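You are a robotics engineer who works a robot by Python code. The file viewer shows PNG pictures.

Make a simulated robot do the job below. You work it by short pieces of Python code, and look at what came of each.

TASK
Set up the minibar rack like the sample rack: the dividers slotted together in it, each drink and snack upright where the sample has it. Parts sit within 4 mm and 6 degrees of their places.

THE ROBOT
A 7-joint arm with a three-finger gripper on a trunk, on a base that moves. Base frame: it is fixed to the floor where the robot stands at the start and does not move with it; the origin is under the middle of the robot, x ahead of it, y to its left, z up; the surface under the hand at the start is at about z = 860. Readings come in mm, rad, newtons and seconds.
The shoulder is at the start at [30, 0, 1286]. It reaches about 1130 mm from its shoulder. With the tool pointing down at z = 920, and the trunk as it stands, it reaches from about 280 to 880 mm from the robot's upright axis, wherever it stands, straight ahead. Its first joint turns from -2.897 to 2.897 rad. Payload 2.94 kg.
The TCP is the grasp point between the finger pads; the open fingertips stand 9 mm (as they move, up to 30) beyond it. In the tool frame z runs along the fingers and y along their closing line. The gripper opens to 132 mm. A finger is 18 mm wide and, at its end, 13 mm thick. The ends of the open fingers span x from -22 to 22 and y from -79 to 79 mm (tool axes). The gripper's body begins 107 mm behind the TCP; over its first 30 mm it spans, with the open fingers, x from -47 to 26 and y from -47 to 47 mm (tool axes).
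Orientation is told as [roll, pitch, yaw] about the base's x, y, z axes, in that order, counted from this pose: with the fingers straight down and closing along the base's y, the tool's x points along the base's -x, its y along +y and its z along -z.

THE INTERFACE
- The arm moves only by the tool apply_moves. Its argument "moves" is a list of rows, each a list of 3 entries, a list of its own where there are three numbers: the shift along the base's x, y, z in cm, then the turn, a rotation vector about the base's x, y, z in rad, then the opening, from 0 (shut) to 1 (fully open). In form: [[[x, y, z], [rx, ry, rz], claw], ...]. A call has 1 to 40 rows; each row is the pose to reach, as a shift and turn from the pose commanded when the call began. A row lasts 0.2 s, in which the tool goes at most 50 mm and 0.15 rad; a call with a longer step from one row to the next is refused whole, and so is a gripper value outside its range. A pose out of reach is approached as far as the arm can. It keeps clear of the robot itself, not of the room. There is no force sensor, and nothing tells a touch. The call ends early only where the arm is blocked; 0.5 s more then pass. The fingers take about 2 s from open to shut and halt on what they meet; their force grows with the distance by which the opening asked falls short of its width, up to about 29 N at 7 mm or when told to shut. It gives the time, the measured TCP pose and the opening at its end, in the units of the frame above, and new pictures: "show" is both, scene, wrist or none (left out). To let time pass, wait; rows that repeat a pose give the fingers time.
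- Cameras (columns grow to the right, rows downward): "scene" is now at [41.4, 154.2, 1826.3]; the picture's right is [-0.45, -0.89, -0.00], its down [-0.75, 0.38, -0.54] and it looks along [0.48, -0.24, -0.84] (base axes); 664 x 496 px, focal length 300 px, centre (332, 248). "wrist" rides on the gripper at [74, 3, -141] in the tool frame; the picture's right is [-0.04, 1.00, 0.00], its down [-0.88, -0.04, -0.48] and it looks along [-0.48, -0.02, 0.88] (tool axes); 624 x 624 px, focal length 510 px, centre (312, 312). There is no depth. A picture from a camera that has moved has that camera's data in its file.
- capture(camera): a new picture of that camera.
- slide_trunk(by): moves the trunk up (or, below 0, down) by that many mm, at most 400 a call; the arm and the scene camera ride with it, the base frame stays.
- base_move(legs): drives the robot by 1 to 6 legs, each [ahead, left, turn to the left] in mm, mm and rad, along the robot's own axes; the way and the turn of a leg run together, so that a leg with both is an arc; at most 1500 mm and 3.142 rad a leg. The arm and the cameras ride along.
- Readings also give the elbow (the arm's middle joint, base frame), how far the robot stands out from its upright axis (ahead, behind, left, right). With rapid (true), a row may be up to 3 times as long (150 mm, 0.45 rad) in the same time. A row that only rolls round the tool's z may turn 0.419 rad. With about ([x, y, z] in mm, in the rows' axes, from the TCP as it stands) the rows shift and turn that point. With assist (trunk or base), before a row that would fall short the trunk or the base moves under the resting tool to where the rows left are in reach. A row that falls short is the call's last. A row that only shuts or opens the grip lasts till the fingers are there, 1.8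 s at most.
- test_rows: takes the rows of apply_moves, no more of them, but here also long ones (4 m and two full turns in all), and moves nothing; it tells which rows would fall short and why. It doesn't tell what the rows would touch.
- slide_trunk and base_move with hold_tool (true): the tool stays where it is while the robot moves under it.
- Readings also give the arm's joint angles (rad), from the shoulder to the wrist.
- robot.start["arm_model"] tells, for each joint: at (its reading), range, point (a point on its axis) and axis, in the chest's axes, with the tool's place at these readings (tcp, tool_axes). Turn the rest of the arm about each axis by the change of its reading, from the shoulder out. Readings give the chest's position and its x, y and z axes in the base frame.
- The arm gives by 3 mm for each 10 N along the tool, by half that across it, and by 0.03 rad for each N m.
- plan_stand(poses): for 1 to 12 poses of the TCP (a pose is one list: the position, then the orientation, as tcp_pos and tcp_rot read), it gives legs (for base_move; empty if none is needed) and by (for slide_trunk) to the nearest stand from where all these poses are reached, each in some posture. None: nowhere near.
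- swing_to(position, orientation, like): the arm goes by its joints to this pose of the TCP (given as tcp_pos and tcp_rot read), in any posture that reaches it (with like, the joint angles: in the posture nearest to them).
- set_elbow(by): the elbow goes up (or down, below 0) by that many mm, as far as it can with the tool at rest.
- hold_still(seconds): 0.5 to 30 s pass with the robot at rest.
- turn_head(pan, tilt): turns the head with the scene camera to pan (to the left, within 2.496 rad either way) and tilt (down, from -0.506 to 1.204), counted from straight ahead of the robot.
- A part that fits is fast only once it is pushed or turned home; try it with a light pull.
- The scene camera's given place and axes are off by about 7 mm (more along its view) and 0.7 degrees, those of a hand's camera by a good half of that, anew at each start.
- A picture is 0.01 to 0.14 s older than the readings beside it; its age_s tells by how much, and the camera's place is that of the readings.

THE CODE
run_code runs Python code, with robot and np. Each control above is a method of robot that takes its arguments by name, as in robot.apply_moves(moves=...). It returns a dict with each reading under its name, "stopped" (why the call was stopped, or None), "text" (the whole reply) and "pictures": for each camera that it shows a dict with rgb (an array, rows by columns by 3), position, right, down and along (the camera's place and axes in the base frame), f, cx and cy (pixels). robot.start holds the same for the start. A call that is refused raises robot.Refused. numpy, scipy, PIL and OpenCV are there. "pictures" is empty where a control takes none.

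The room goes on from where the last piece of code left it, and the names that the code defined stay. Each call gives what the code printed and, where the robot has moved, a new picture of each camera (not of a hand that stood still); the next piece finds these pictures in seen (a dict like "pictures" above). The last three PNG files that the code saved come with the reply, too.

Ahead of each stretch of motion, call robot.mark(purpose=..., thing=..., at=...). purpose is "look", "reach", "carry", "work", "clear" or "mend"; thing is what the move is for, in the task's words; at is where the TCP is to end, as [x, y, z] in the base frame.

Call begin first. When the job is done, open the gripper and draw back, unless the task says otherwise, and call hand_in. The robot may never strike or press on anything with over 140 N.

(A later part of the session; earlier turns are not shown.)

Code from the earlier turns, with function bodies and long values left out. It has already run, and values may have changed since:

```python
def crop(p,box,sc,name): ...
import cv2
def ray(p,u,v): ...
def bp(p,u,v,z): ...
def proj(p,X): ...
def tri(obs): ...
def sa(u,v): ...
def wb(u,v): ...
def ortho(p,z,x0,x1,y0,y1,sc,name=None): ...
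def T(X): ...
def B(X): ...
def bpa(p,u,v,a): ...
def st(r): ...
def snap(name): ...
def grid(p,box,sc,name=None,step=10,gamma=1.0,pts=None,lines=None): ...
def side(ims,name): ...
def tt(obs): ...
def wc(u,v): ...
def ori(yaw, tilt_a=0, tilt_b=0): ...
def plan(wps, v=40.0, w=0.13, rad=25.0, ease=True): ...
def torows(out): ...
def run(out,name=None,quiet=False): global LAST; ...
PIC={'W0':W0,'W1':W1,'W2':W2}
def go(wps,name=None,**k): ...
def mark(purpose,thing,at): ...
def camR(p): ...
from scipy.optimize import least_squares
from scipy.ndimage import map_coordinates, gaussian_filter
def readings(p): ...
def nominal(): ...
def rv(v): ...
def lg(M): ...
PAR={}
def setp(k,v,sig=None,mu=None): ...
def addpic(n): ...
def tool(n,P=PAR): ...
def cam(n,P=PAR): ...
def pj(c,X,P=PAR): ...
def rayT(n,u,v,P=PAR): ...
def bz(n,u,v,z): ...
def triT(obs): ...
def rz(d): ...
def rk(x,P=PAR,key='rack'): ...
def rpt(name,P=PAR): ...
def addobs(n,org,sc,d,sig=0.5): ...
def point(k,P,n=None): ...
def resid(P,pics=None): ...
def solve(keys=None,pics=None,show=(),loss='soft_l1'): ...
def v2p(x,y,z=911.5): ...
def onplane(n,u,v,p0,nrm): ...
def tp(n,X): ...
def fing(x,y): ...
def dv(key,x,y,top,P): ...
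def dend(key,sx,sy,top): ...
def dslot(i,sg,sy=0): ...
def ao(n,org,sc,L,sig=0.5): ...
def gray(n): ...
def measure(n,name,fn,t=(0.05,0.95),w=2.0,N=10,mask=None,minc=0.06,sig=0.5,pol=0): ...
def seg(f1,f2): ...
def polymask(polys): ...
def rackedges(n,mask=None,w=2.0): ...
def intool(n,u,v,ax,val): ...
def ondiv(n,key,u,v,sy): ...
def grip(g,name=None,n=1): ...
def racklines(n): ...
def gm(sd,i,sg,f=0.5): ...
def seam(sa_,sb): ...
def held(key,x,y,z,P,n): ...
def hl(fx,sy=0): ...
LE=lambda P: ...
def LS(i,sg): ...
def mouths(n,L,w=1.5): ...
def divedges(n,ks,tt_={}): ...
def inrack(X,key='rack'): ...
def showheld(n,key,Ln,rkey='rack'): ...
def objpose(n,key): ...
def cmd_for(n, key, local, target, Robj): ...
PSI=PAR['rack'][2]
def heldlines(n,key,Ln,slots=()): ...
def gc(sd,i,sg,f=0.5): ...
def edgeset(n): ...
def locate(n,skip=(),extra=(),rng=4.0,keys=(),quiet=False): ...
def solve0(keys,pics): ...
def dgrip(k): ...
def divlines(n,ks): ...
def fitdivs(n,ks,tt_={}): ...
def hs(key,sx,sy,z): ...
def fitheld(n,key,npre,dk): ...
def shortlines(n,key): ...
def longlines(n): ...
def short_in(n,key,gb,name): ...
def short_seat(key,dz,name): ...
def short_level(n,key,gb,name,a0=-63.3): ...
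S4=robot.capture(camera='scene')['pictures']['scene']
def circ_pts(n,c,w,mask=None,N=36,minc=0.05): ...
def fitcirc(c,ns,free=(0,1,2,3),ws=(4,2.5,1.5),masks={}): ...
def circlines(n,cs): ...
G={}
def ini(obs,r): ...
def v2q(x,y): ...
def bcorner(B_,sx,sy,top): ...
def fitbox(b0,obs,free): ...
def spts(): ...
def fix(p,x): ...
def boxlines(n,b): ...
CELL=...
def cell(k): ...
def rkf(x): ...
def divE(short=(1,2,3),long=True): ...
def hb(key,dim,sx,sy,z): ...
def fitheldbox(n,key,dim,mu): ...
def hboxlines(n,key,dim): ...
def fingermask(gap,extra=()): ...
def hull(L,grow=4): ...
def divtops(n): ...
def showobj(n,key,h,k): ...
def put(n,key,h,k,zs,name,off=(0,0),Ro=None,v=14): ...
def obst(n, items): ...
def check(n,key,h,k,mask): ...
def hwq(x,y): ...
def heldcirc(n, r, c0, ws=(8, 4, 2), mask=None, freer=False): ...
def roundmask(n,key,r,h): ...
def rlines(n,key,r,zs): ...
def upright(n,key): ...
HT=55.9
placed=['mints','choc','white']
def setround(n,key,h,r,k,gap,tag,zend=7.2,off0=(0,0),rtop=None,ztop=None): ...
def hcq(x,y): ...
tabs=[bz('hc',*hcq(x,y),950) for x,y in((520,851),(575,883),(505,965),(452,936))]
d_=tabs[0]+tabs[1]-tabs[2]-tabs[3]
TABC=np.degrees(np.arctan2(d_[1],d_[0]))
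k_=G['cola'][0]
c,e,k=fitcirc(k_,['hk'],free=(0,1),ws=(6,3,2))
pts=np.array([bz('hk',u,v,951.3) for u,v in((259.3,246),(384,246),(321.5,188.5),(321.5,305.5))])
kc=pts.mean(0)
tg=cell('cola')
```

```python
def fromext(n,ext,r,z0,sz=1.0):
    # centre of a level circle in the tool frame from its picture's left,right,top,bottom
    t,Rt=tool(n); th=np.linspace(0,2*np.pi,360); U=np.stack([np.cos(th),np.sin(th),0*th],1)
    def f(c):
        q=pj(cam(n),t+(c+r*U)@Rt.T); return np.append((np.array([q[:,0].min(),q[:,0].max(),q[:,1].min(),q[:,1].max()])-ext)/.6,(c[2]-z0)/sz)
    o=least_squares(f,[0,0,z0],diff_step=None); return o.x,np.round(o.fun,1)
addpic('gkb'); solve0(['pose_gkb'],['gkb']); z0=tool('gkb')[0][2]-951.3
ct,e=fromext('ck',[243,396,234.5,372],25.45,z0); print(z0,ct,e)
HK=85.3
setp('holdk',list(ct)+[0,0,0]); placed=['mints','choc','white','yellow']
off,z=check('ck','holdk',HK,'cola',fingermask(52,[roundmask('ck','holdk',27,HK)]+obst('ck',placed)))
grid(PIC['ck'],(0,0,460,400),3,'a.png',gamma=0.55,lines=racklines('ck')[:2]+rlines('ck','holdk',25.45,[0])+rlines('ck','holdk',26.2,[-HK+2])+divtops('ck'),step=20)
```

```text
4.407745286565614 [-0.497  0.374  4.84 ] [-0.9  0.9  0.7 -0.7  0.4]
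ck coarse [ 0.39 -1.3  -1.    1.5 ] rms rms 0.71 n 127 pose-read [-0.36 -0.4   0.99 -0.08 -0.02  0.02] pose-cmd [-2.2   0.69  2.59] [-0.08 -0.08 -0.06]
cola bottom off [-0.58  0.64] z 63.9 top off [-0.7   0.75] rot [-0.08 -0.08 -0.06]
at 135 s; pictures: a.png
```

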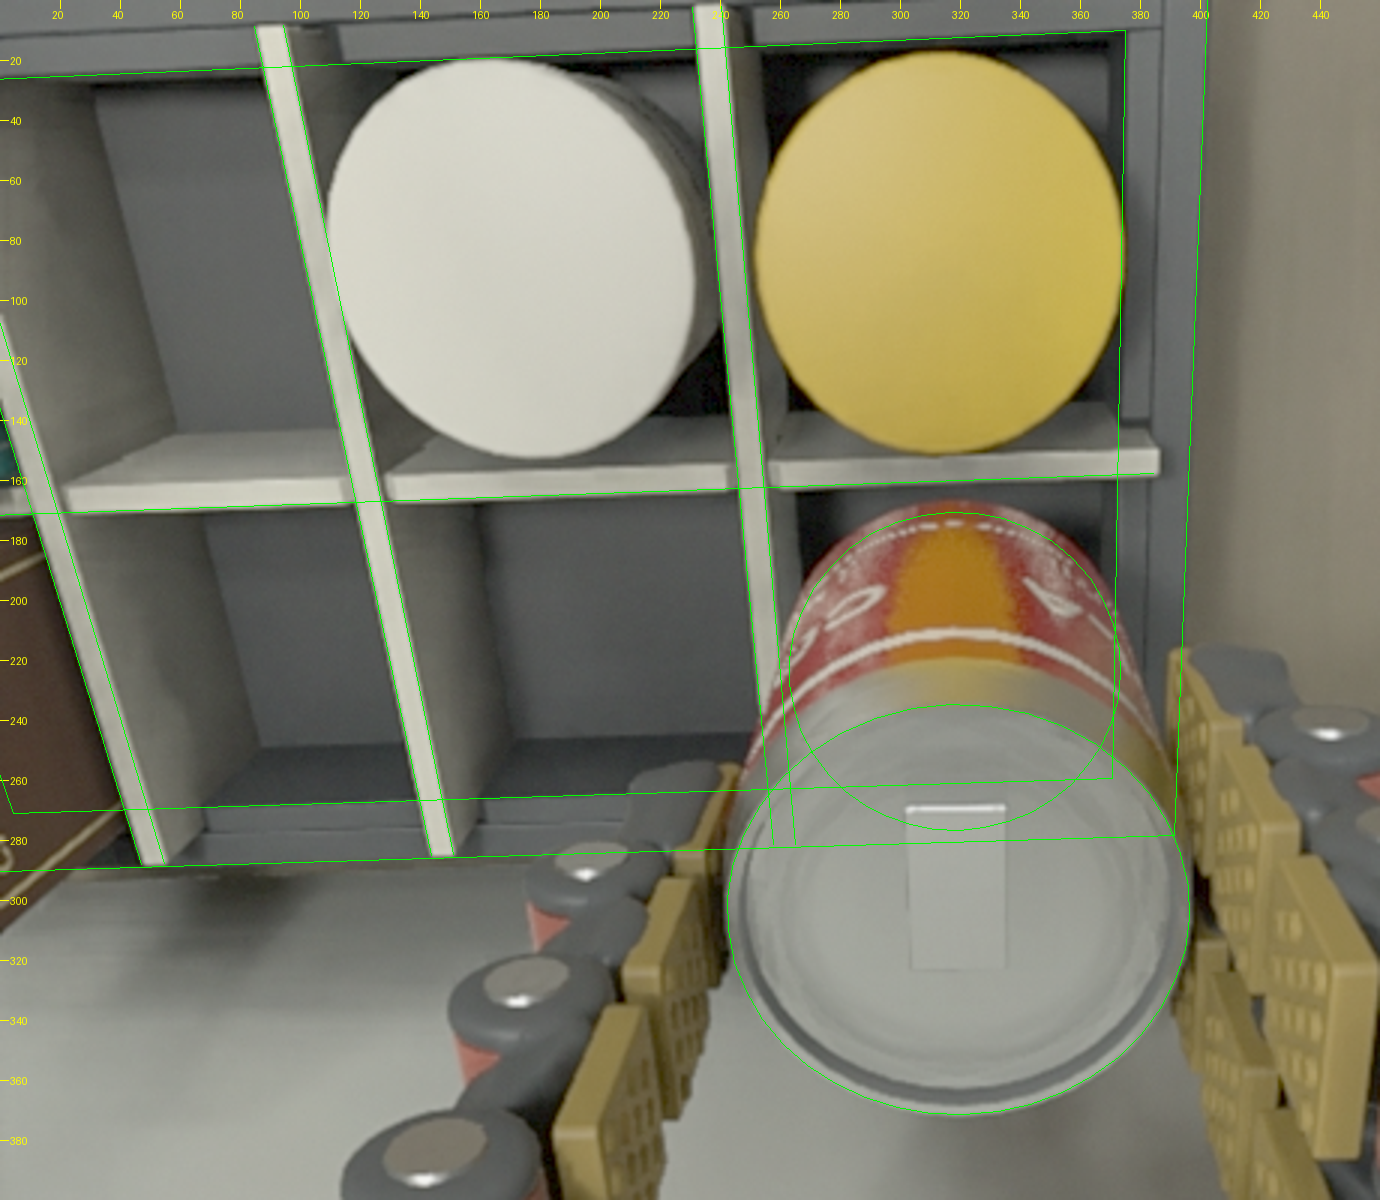

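```python
for zb in(866,868):
    X=bz('hk',321.5,144.3,zb); print(zb,'foot radius on tray',np.linalg.norm(X[:2]-kc[:2]))
t,Rt=tool('ck')
for zb in(HK,HK-2):
    X=intool('ck',318,166.5,2,ct[2]+zb); print('foot edge in tool',X,'minus centre',X[0]-ct[0])
for k in('white','yellow'):
    c,e,_=fitcirc(list(rk([*CELL[k],63.1]))+[25.8],['ck','py2'] if k=='white' else ['ck'],free=(0,1,2)); print(k,np.round(inrack(c[:3])-[*CELL[k],0],1),e)
```

```text
866 foot radius on tray 25.699989656394433
868 foot radius on tray 26.057415086307884
foot edge in tool [27.094  1.082 90.14 ] minus centre 27.591146869639577
foot edge in tool [27.53   1.088 88.14 ] minus centre 28.026585482455328
white [-1.2  0.2 62.2] 0.16
yellow [ 0.2  0.4 63.9] 0.05
at 135 s; pictures: none, as the robot has not moved
```

```python
PAR['holdk'][3:]=[0,1.28,0]; showobj('ck','holdk',HK,'cola')
def slip(n0,n1,box=(285,215,355,335)):
    a=cv2.cvtColor(PIC[n0]['rgb'],cv2.COLOR_RGB2GRAY).astype(np.float32); b=cv2.cvtColor(PIC[n1]['rgb'],cv2.COLOR_RGB2GRAY).astype(np.float32)
    hp=lambda x: gaussian_filter(x,.8)-gaussian_filter(x,3)
    m=cv2.matchTemplate(hp(b)[box[1]-20:box[3]+20,box[0]-20:box[2]+20],hp(a)[box[1]:box[3],box[0]:box[2]],cv2.TM_CCOEFF_NORMED)
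    i=np.unravel_index(m.argmax(),m.shape); return i[1]-20,i[0]-20,round(float(m.max()),2)
def setround(n,key,h,r,k,gap,tag,zend=7.0,off0=(0,0),rtop=None,box=(285,200,355,335)):
    Ro=upright(n,key)
    put(n,key,h,k,[57,41],tag+'1',off=off0,Ro=Ro); last=tag+'1'
    off,z=check(last,key,h,k,fingermask(gap,[roundmask(last,key,r,h)]+obst(last,placed)))
    sl_=slip(n,last,box); print('slip px',sl_)
    if z<44 and np.abs(off).max()<2.5 and abs(sl_[0])+abs(sl_[1])<3:
        put(last,key,h,k,[36,zend],tag+'2',Ro=Ro); last=tag+'2'
        off,z=check(last,key,h,k,fingermask(gap,[roundmask(last,key,r,h)]+obst(last,placed)))
        print('slip px',slip(n,last,box))
    grid(PIC[last],(0,0,624,560),2.2,'a.png',gamma=0.55,lines=racklines(last)[:2]+rlines(last,key,rtop,[0])+divtops(last),step=20)
setround('ck','holdk',HK,27,'cola',52,'pk',rtop=25.45,off0=(-0.3,0.2))
```

```text
cola bottom off [-2.49  0.64] z 63.9 top off [-0.7   0.75] rot [-0.07  1.2  -0.06]
pk1 rows 3 cmd [879.7 229.6 989.1] err [ 0.4 -0.8 -0. ] roterr(deg,T) [-0.3   0.   -0.03] gap 52.2 elbow [ 459.  176. 1322.] chestz 1015.6 t 135.7
pk1 coarse [ 0.39 -1.6  -0.1   2.25] rms rms 0.74 n 125 pose-read [-0.93 -0.21  1.25  0.04  0.07 -0.03] pose-cmd [-0.56 -0.99  1.23] [-0.26  0.07 -0.06]
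cola bottom off [ 1.12 -1.77] z 39.6 top off [ 1.34 -1.49] rot [-0.19  0.15 -0.06]
slip px (np.int64(0), np.int64(0), 0.96)
pk2 rows 4 cmd [878.4 231.1 956.5] err [-1.  -0.7  0.9] roterr(deg,T) [-0.09  0.03 -0.02] gap 52.2 elbow [ 461.  178. 1315.] chestz 1015.6 t 136.8
pk2 coarse [ 0.39 -1.   -0.4   0.75] rms rms 0.56 n 111 pose-read [-0.14  0.1   0.57 -0.05  0.05  0.01] pose-cmd [-1.13 -0.56  1.48] [-0.14  0.08 -0.01]
cola bottom off [-0.6   0.61] z 7.3 top off [-0.58  0.44] rot [ 0.12  0.02 -0.01]
slip px (np.int64(0), np.int64(0), 0.9)
at 137 s; pictures: scene, wrist, a.png
```

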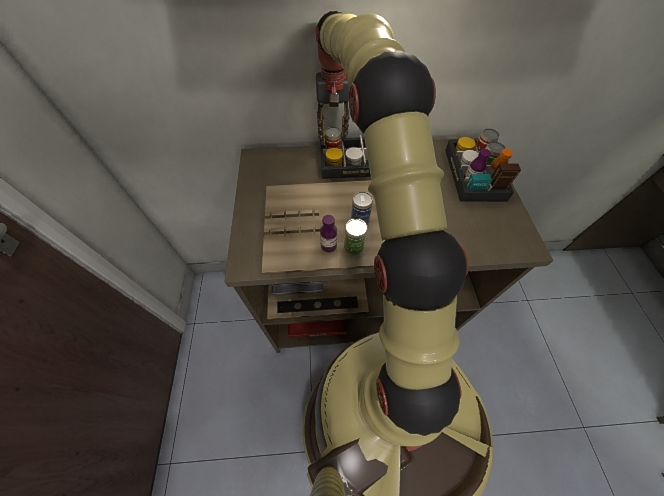

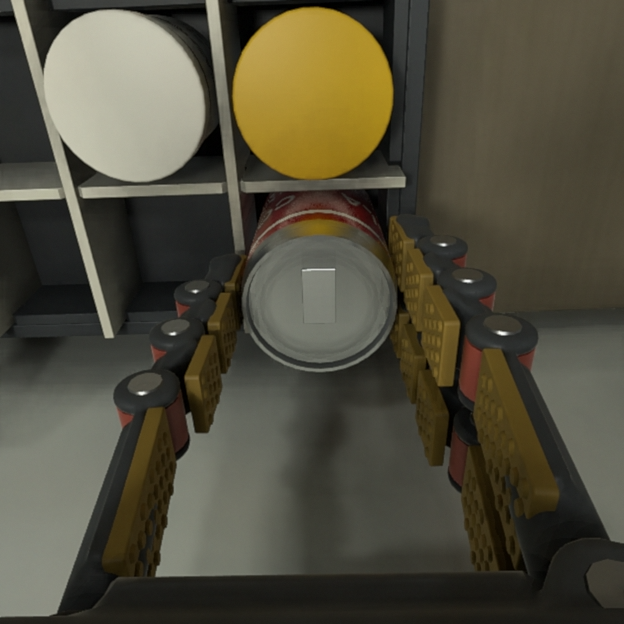

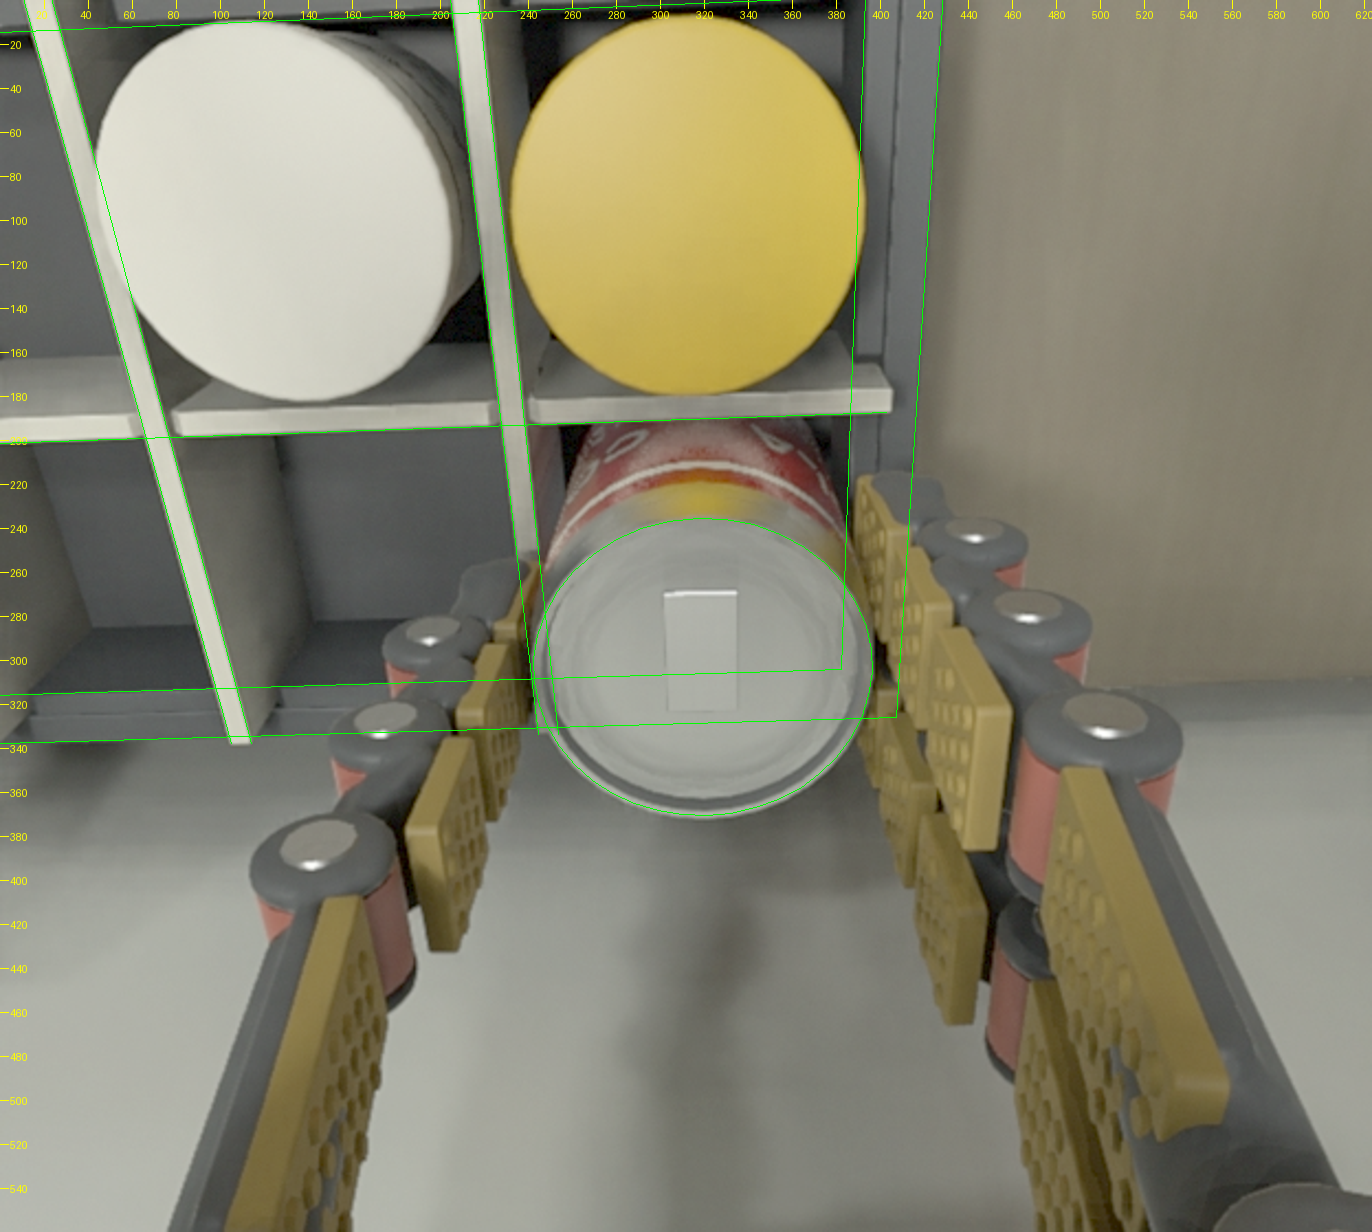

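```python
o_=G['orange'][0]; print(o_)
def prof(n,c,zr): return circlines(n,[[c[0],c[1],z,r] for z,r in zr])
ZR=[(983.7,14.3),(968,14.3),(944,22),(868,22)]
addpic('hk')
side([grid(PIC['c1a'],(0,440,150,624),5,gamma=.7,lines=prof('c1a',o_,ZR),step=20),grid(PIC['hc'],(235,390,345,590),5,gamma=.7,lines=prof('hc',o_,ZR),step=20)],'a.png')
grid(S4,(370,155,405,210),18,'b.png',step=5)
```

```text
[683.165  95.469 983.819  14.506]
at 137 s; pictures: a.png, b.png
```

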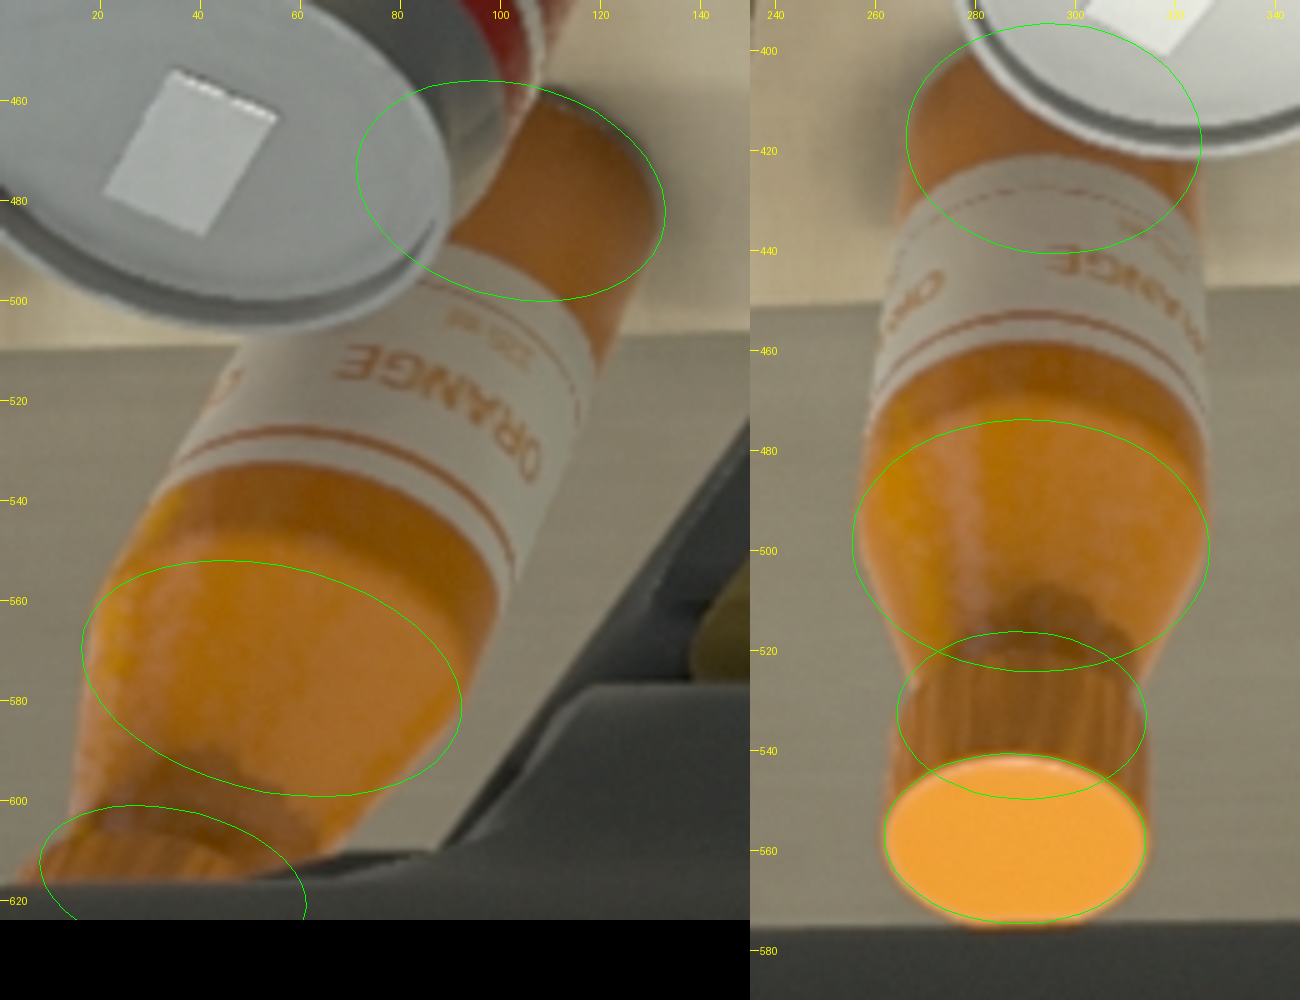

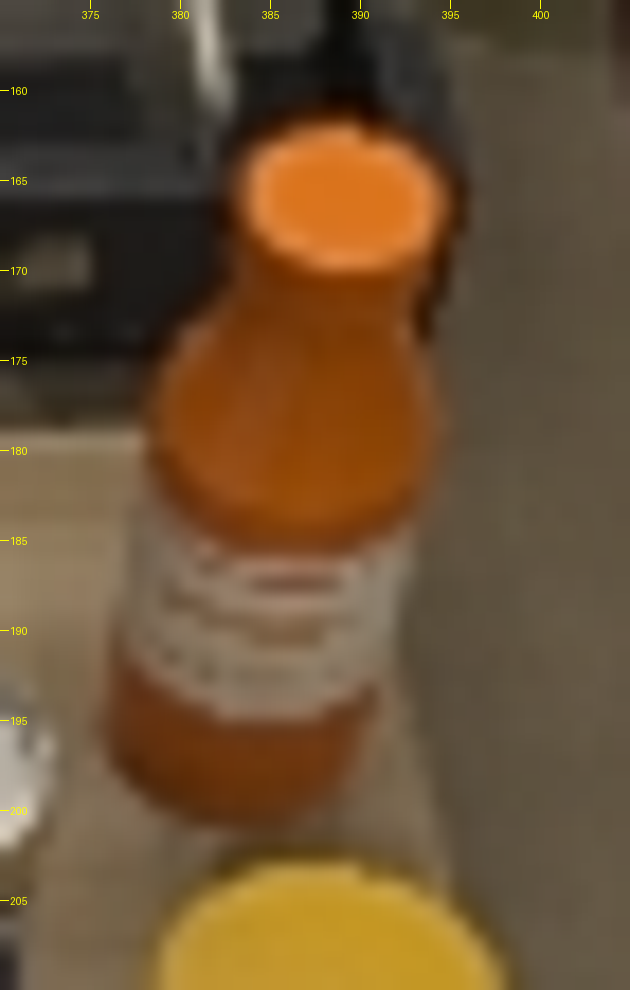

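```python
mark('clear','cola can',[878,231,1005])
grip(65)
mark('reach','orange bottle',[o_[0],o_[1],992])
go([([878.4,231,1012],4,None),([760,150,1042],55,52),([o_[0]+0.5,o_[1]-1,1034],90,46)],'ho',rad=35)
addpic('ho'); solve0(['pose_ho'],['ho'])
c,e,k=fitcirc([o_[0],o_[1],983.7,14.3],['ho'],free=(0,1),ws=(8,4,2)); print('orange',np.round(c,1),e,k,'tool',np.round(tool('ho')[0],1))
grid(PIC['ho'],(200,100,440,360),4,'a.png',gamma=0.8,lines=circlines('ho',[c,[c[0],c[1],867,21.5]]),step=20)
```

```text
rows 1 cmd [878.4 231.1 956.5] err [-1.5  0.2  1.2] roterr(deg,T) [-0.09  0.03 -0.02] gap 64.3 elbow [ 461.  178. 1315.] chestz 1015.6 t 137.6
ho rows 14 cmd [ 683.7   94.5 1034. ] err [ 0.6 -1.2 -2.6] roterr(deg,T) [0.23 0.34 0.02] gap 45.1 elbow [ 285.  128. 1423.] chestz 1017.0 t 141.0
orange [682.6  95.5 983.7  14.3] 0.09 35 tool [ 684.1   94.3 1032.2]
at 141 s; pictures: scene, wrist, a.png
```

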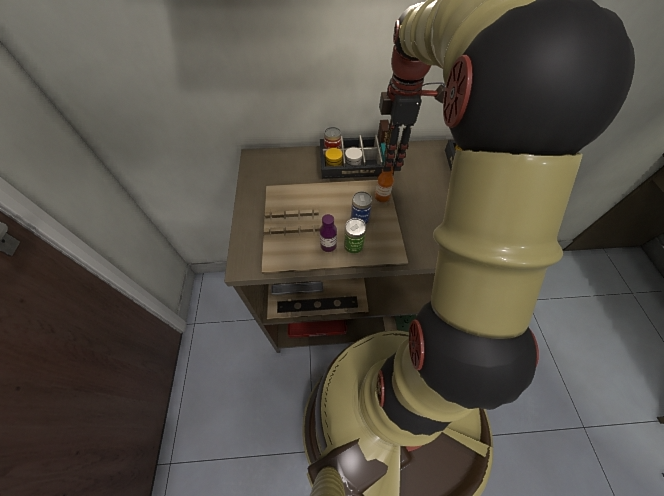

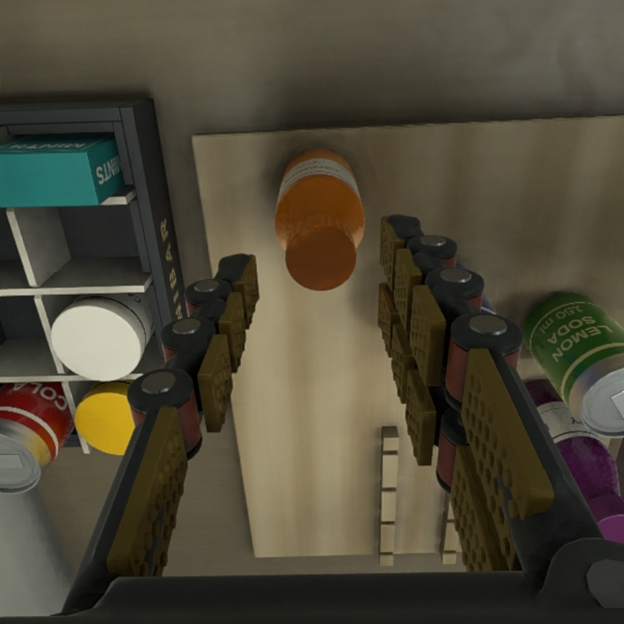

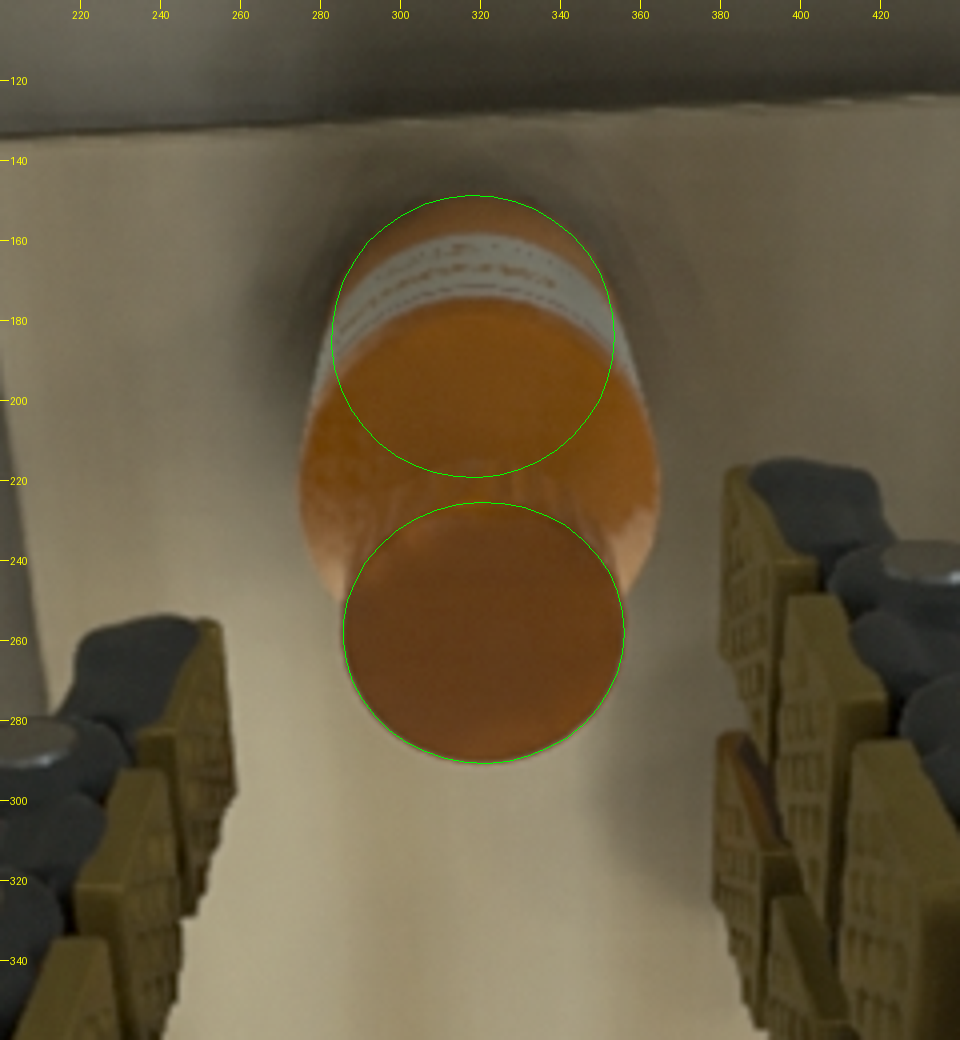

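```python
go([([682.8,94.9,992],90,42)],'goa',v=25)
cw,ct,e,k=heldcirc('goa',14.3,[0,0,8]); print('cap in tool',np.round(ct,1),e,k)
assert abs(ct[0])<3.5 and abs(ct[1])<4
grip(20,'gob')
tg=cell('orange'); print(tg)
mark('carry','orange bottle',[tg[0],tg[1],994])
go([([688,97,1035],None,None),([745,115,1050],None,None)],'co0',rad=25)
HB_=117.7
for n in('gob','co0'):
    addpic(n); solve0(['pose_'+n],[n]); cw,ct,e,k=heldcirc(n,14.3,[0,0,8]); print(n,'cap in tool',np.round(ct,1),e,k)
setp('holdo',list(ct)+[0,0,0])
side([grid(PIC[n],(240,120,400,360),4.2,gamma=.7,step=20,lines=rlines(n,'holdo',14.3,[0])+rlines(n,'holdo',21.5,[-HB_+1])) for n in('gob','co0')],'a.png')
```

```text
goa rows 3 cmd [682.8  94.9 992. ] err [-1.3 -0.  -0.4] roterr(deg,T) [ 0.34 -0.06 -0.03] gap 42.2 elbow [ 294.  127. 1420.] chestz 1017.0 t 142.1
cap in tool [ 0.5 -0.8  6.9] 0.08 31
gob rows 1 cmd [682.8  94.9 992. ] err [-1.  -0.2 -0.1] roterr(deg,T) [0.29 0.17 0.08] gap 29.6 elbow [ 295.  129. 1419.] chestz 1017.0 t 143.1
[877.787 113.002 860.591]
co0 rows 4 cmd [ 745.  115. 1050.] err [ 0.2 -0.3  0.8] roterr(deg,T) [ 0.11 -0.11  0.08] gap 29.6 elbow [ 333.  134. 1408.] chestz 1017.0 t 144.9
gob cap in tool [0.4 0.8 6.7] 0.1 30
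co0 cap in tool [ 6.6  0.7 -3.1] 0.23 23
at 145 s; pictures: scene, wrist, a.png
```

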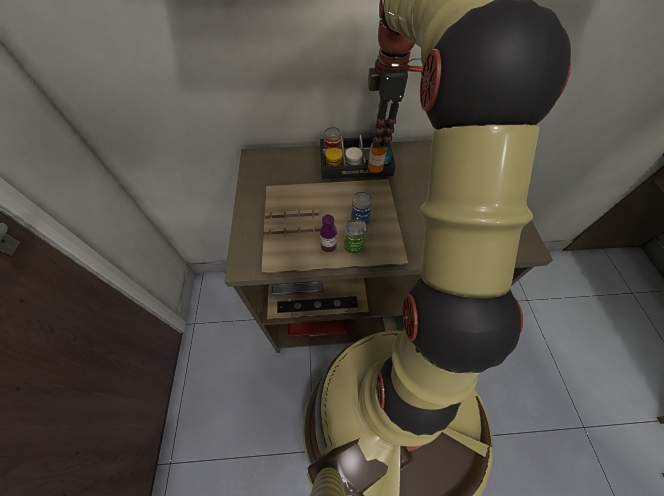

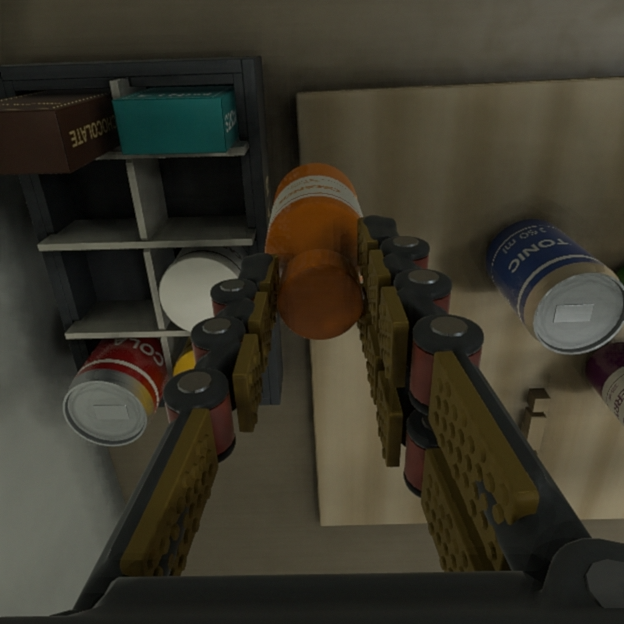

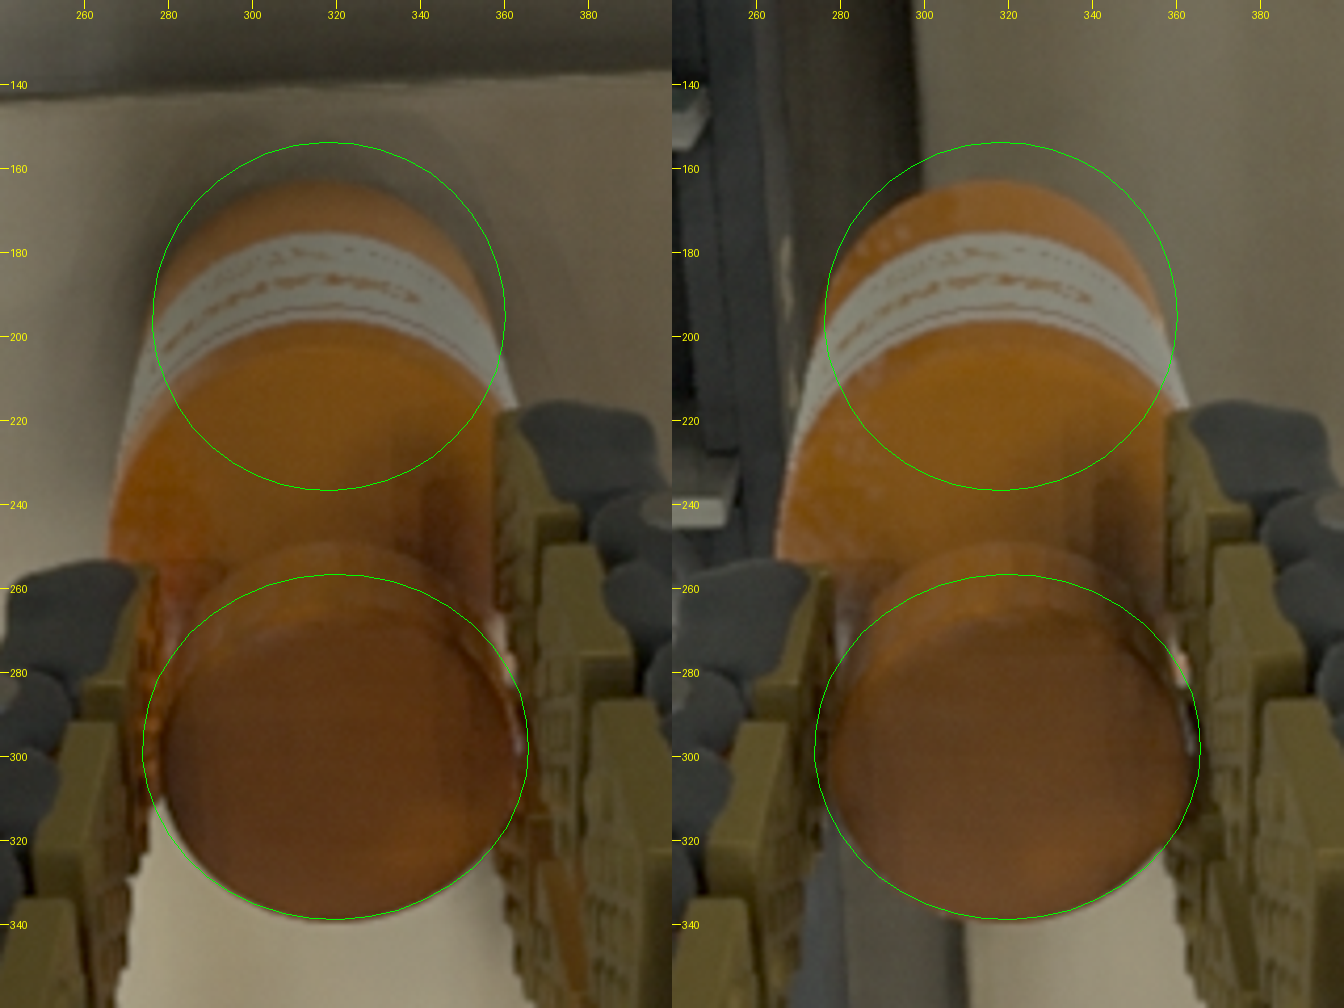

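```python
def footfit(n,ct,h,r,a0=(0,0),span=55):
    # foot of a held round thing, from the arc of its outline that faces the camera
    t,Rt=tool(n); c=np.array([ct[0]+a0[0],ct[1]+a0[1],ct[2]+h-1.0]); th=np.radians(np.linspace(-span,span,21)); U=np.stack([np.cos(th),np.sin(th),0*th],1)
    for w in(7,3,1.5):
        q=pj(cam(n),t+(c+r*U)@Rt.T); tq=np.gradient(q,axis=0); ss=np.arange(-w-1.5,w+1.51,.25); Pp=[]
        for p_,d in zip(q,tq):
            d=d/np.linalg.norm(d); nr=np.array([-d[1],d[0]]); g=p_+ss[:,None,None]*nr+np.linspace(-1,1,3)[None,:,None]*d
            pr=np.stack([map_coordinates(gray(n)[...,k],[g[...,1]-.5,g[...,0]-.5],order=1).mean(1) for k in range(3)],1)**(1/2.2)
            gr=np.linalg.norm(pr[4:]-pr[:-4],axis=1); i=int(np.argmax(gr)); Pp.append(intool(n,*(p_+nr*ss[2:-2][i]),2,c[2]))
        Pp=np.array(Pp); o=least_squares(lambda x:np.hypot(Pp[:,0]-x[0],Pp[:,1]-x[1])-r,c[:2],loss='cauchy',f_scale=.4); c[:2]=o.x
    return c,round(float(np.median(np.abs(o.fun))),2)
def sethold(key,ct,cb):
    d=np.array(cb)-ct; setp(key,list(ct)+[-np.degrees(d[1]/d[2]),np.degrees(d[0]/d[2]),0]); print(key,np.round(PAR[key],2))
ct=np.array([-0.1,0.8,7.7])
cb0,e0=footfit('goa',[0,-0.8,7.7],HB_,21.5); print('foot before grip',cb0,e0)
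cb,e=footfit('co0',ct,HB_,21.5); print('foot',cb,e); sethold('holdo',ct,cb)
placed=['mints','choc','white','yellow','cola']
off,z=check('co0','holdo',HB_,'orange',fingermask(29.6,[roundmask('co0','holdo',22,HB_)]+obst('co0',placed)))
grid(PIC['co0'],(0,40,420,460),3,'a.png',gamma=.55,step=20,lines=racklines('co0')[:2]+divtops('co0')+rlines('co0','holdo',14.3,[0])+rlines('co0','holdo',21.5,[-HB_+1]))
```

```text
foot before grip [ -0.063  -0.777 124.4  ] 0.09
foot [  0.12   -0.908 124.4  ] 0.11
holdo [-0.1   0.8   7.7   0.84  0.11  0.  ]
co0 coarse [ 0.36  0.2  -1.    0.  ] rms rms 0.74 n 122 pose-read [ 0.28 -0.95 -0.65  0.05  0.03 -0.03] pose-cmd [ 0.5  -1.29  0.15] [ 0.16 -0.09  0.05]
orange bottom off [-131.18    0.24] z 64.2 top off [-133.07    0.12] rot [-0.68 -0.77 90.35]
at 145 s; pictures: a.png
```

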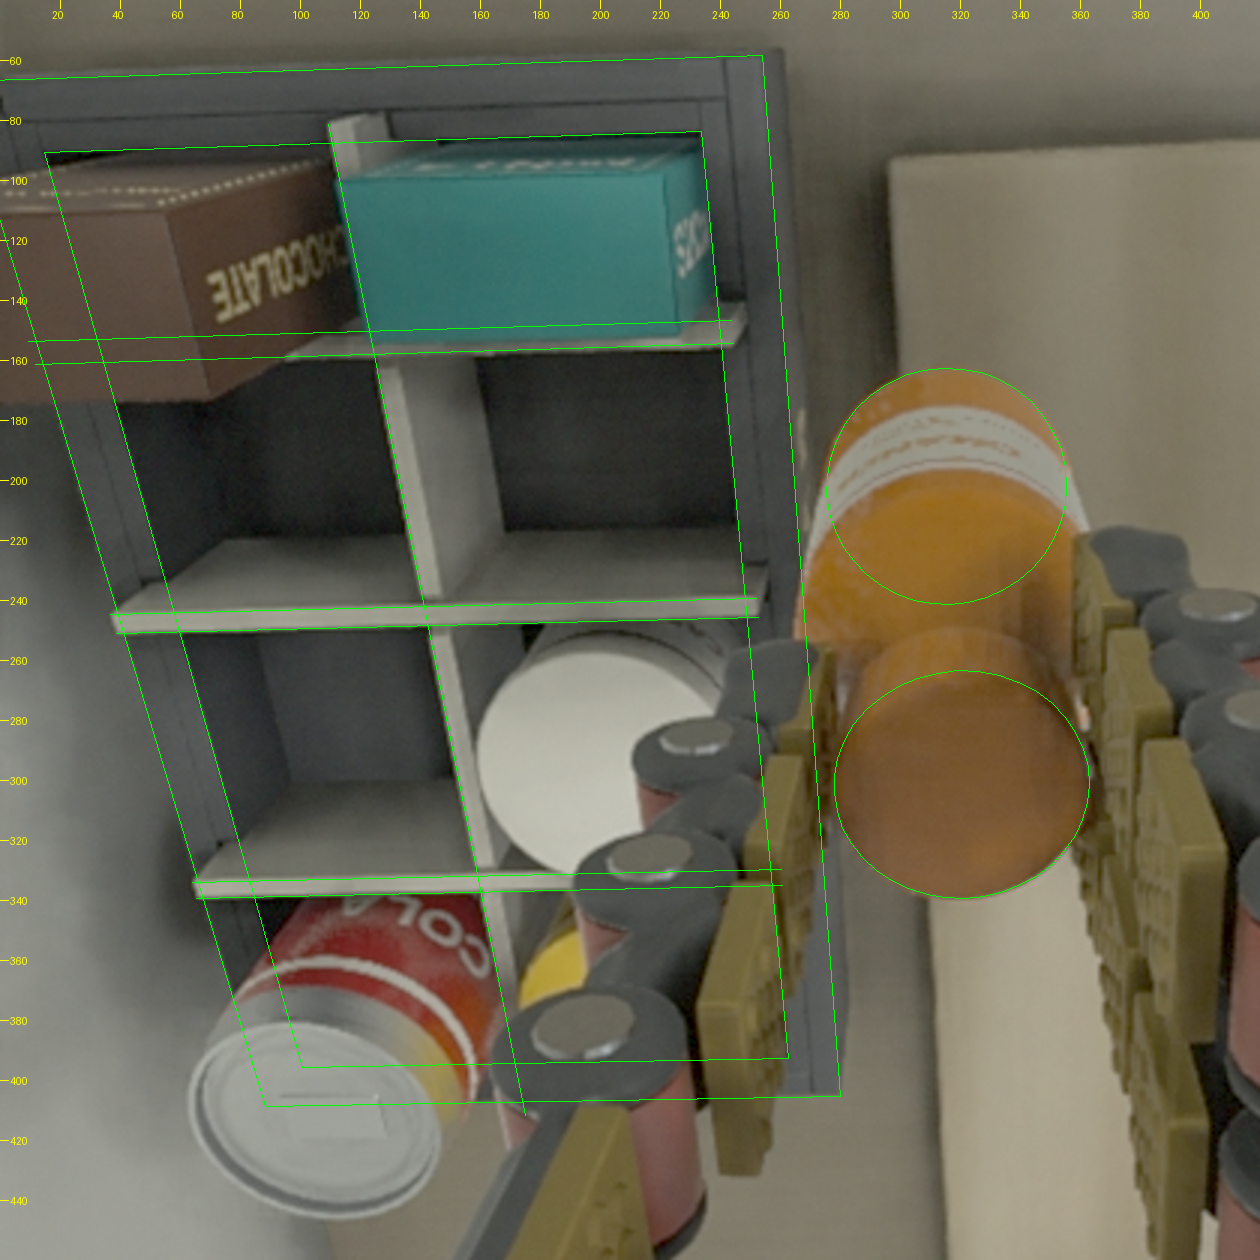

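```python
Ro=rz(90)
W=[cmd_for('co0','holdo',[0,0,-HB_],rk([a,b,z]),Ro)+(None,) for a,b,z in((-25,-42.5,63),(30.8,-44.6,60.5))]
print([w[0] for w in W])
go(W,'co',v=30); addpic('co'); solve0(['pose_co'],['co'])
off,z=check('co','holdo',HB_,'orange',fingermask(29.6,[roundmask('co','holdo',22,HB_)]+obst('co',placed)))
print(slip('co0','co',(285,160,350,250)))
grid(PIC['co'],(140,20,624,460),2.7,'a.png',gamma=.55,step=20,lines=racklines('co')[:2]+divtops('co')+rlines('co','holdo',14.3,[0])+rlines('co','holdo',21.5,[-HB_+1]))
```

```text
[array([ 822.905,  116.075, 1048.825]), array([ 878.693,  113.679, 1046.325])]
co rows 6 cmd [ 878.7  113.7 1046.3] err [-0.3  1.5  0.1] roterr(deg,T) [ 0.34 -0.29  0.07] gap 29.6 elbow [ 460.  127. 1328.] chestz 1015.5 t 146.6
co coarse [ 0.33  0.5  -1.6  -0.75] rms rms 0.69 n 101 pose-read [ 0.6  -1.22 -0.33  0.01  0.01  0.05] pose-cmd [ 0.28  0.32 -0.26] [ 0.35 -0.29  0.12]
orange bottom off [0.7  1.53] z 60.1 top off [0.3  1.14] rot [-0.01 -0.31 90.38]
(np.int64(0), np.int64(0), 0.64)
at 147 s; pictures: scene, wrist, a.png
```

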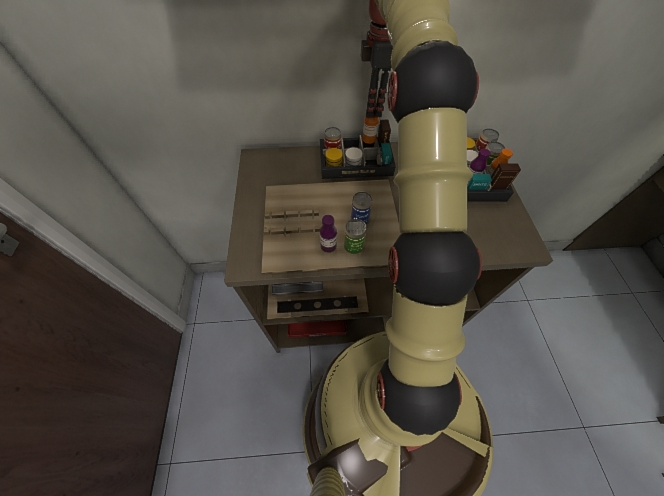

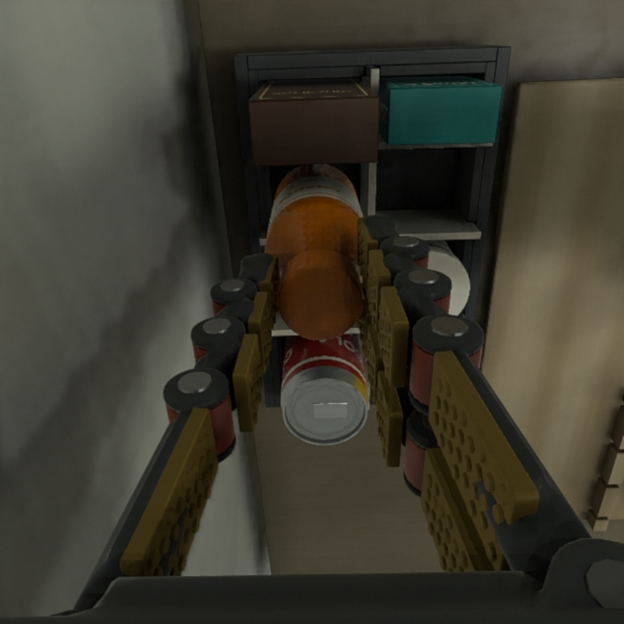

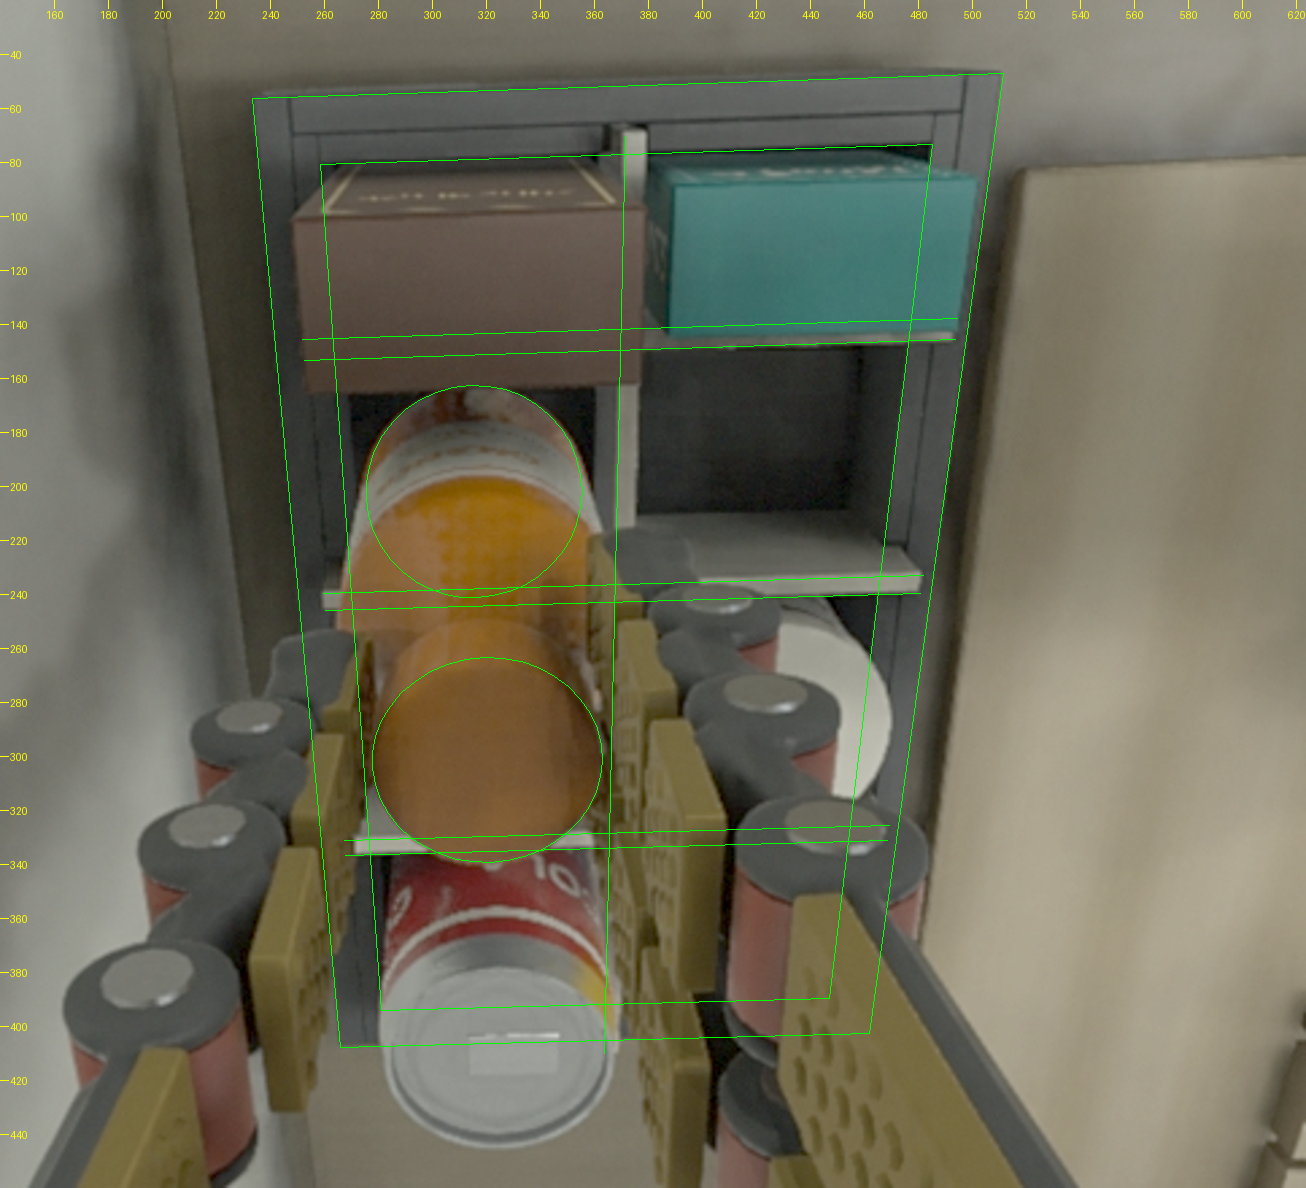

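```python
setround('co','holdo',HB_,22,'orange',29.6,'po',rtop=14.3,box=(285,200,352,335),zend=6.8)
```

```text
po1 rows 3 cmd [ 878.4  112.6 1027.2] err [-0.9  0.   0.1] roterr(deg,T) [0.07 0.08 0.01] gap 29.6 elbow [ 460.  126. 1322.] chestz 1015.5 t 148.2
po1 coarse [0.31 0.2  0.2  0.  ] rms rms 0.71 n 93 pose-read [ 0.2   0.79 -0.64 -0.   -0.05  0.03] pose-cmd [-0.71  0.81 -0.58] [0.07 0.03 0.04]
orange bottom off [-1.68 -0.14] z 40.7 top off [-1.04  0.45] rot [ 0.02  0.47 90.3 ]
slip px (np.int64(6), np.int64(19), 0.42)
at 148 s; pictures: scene, wrist, a.png
```

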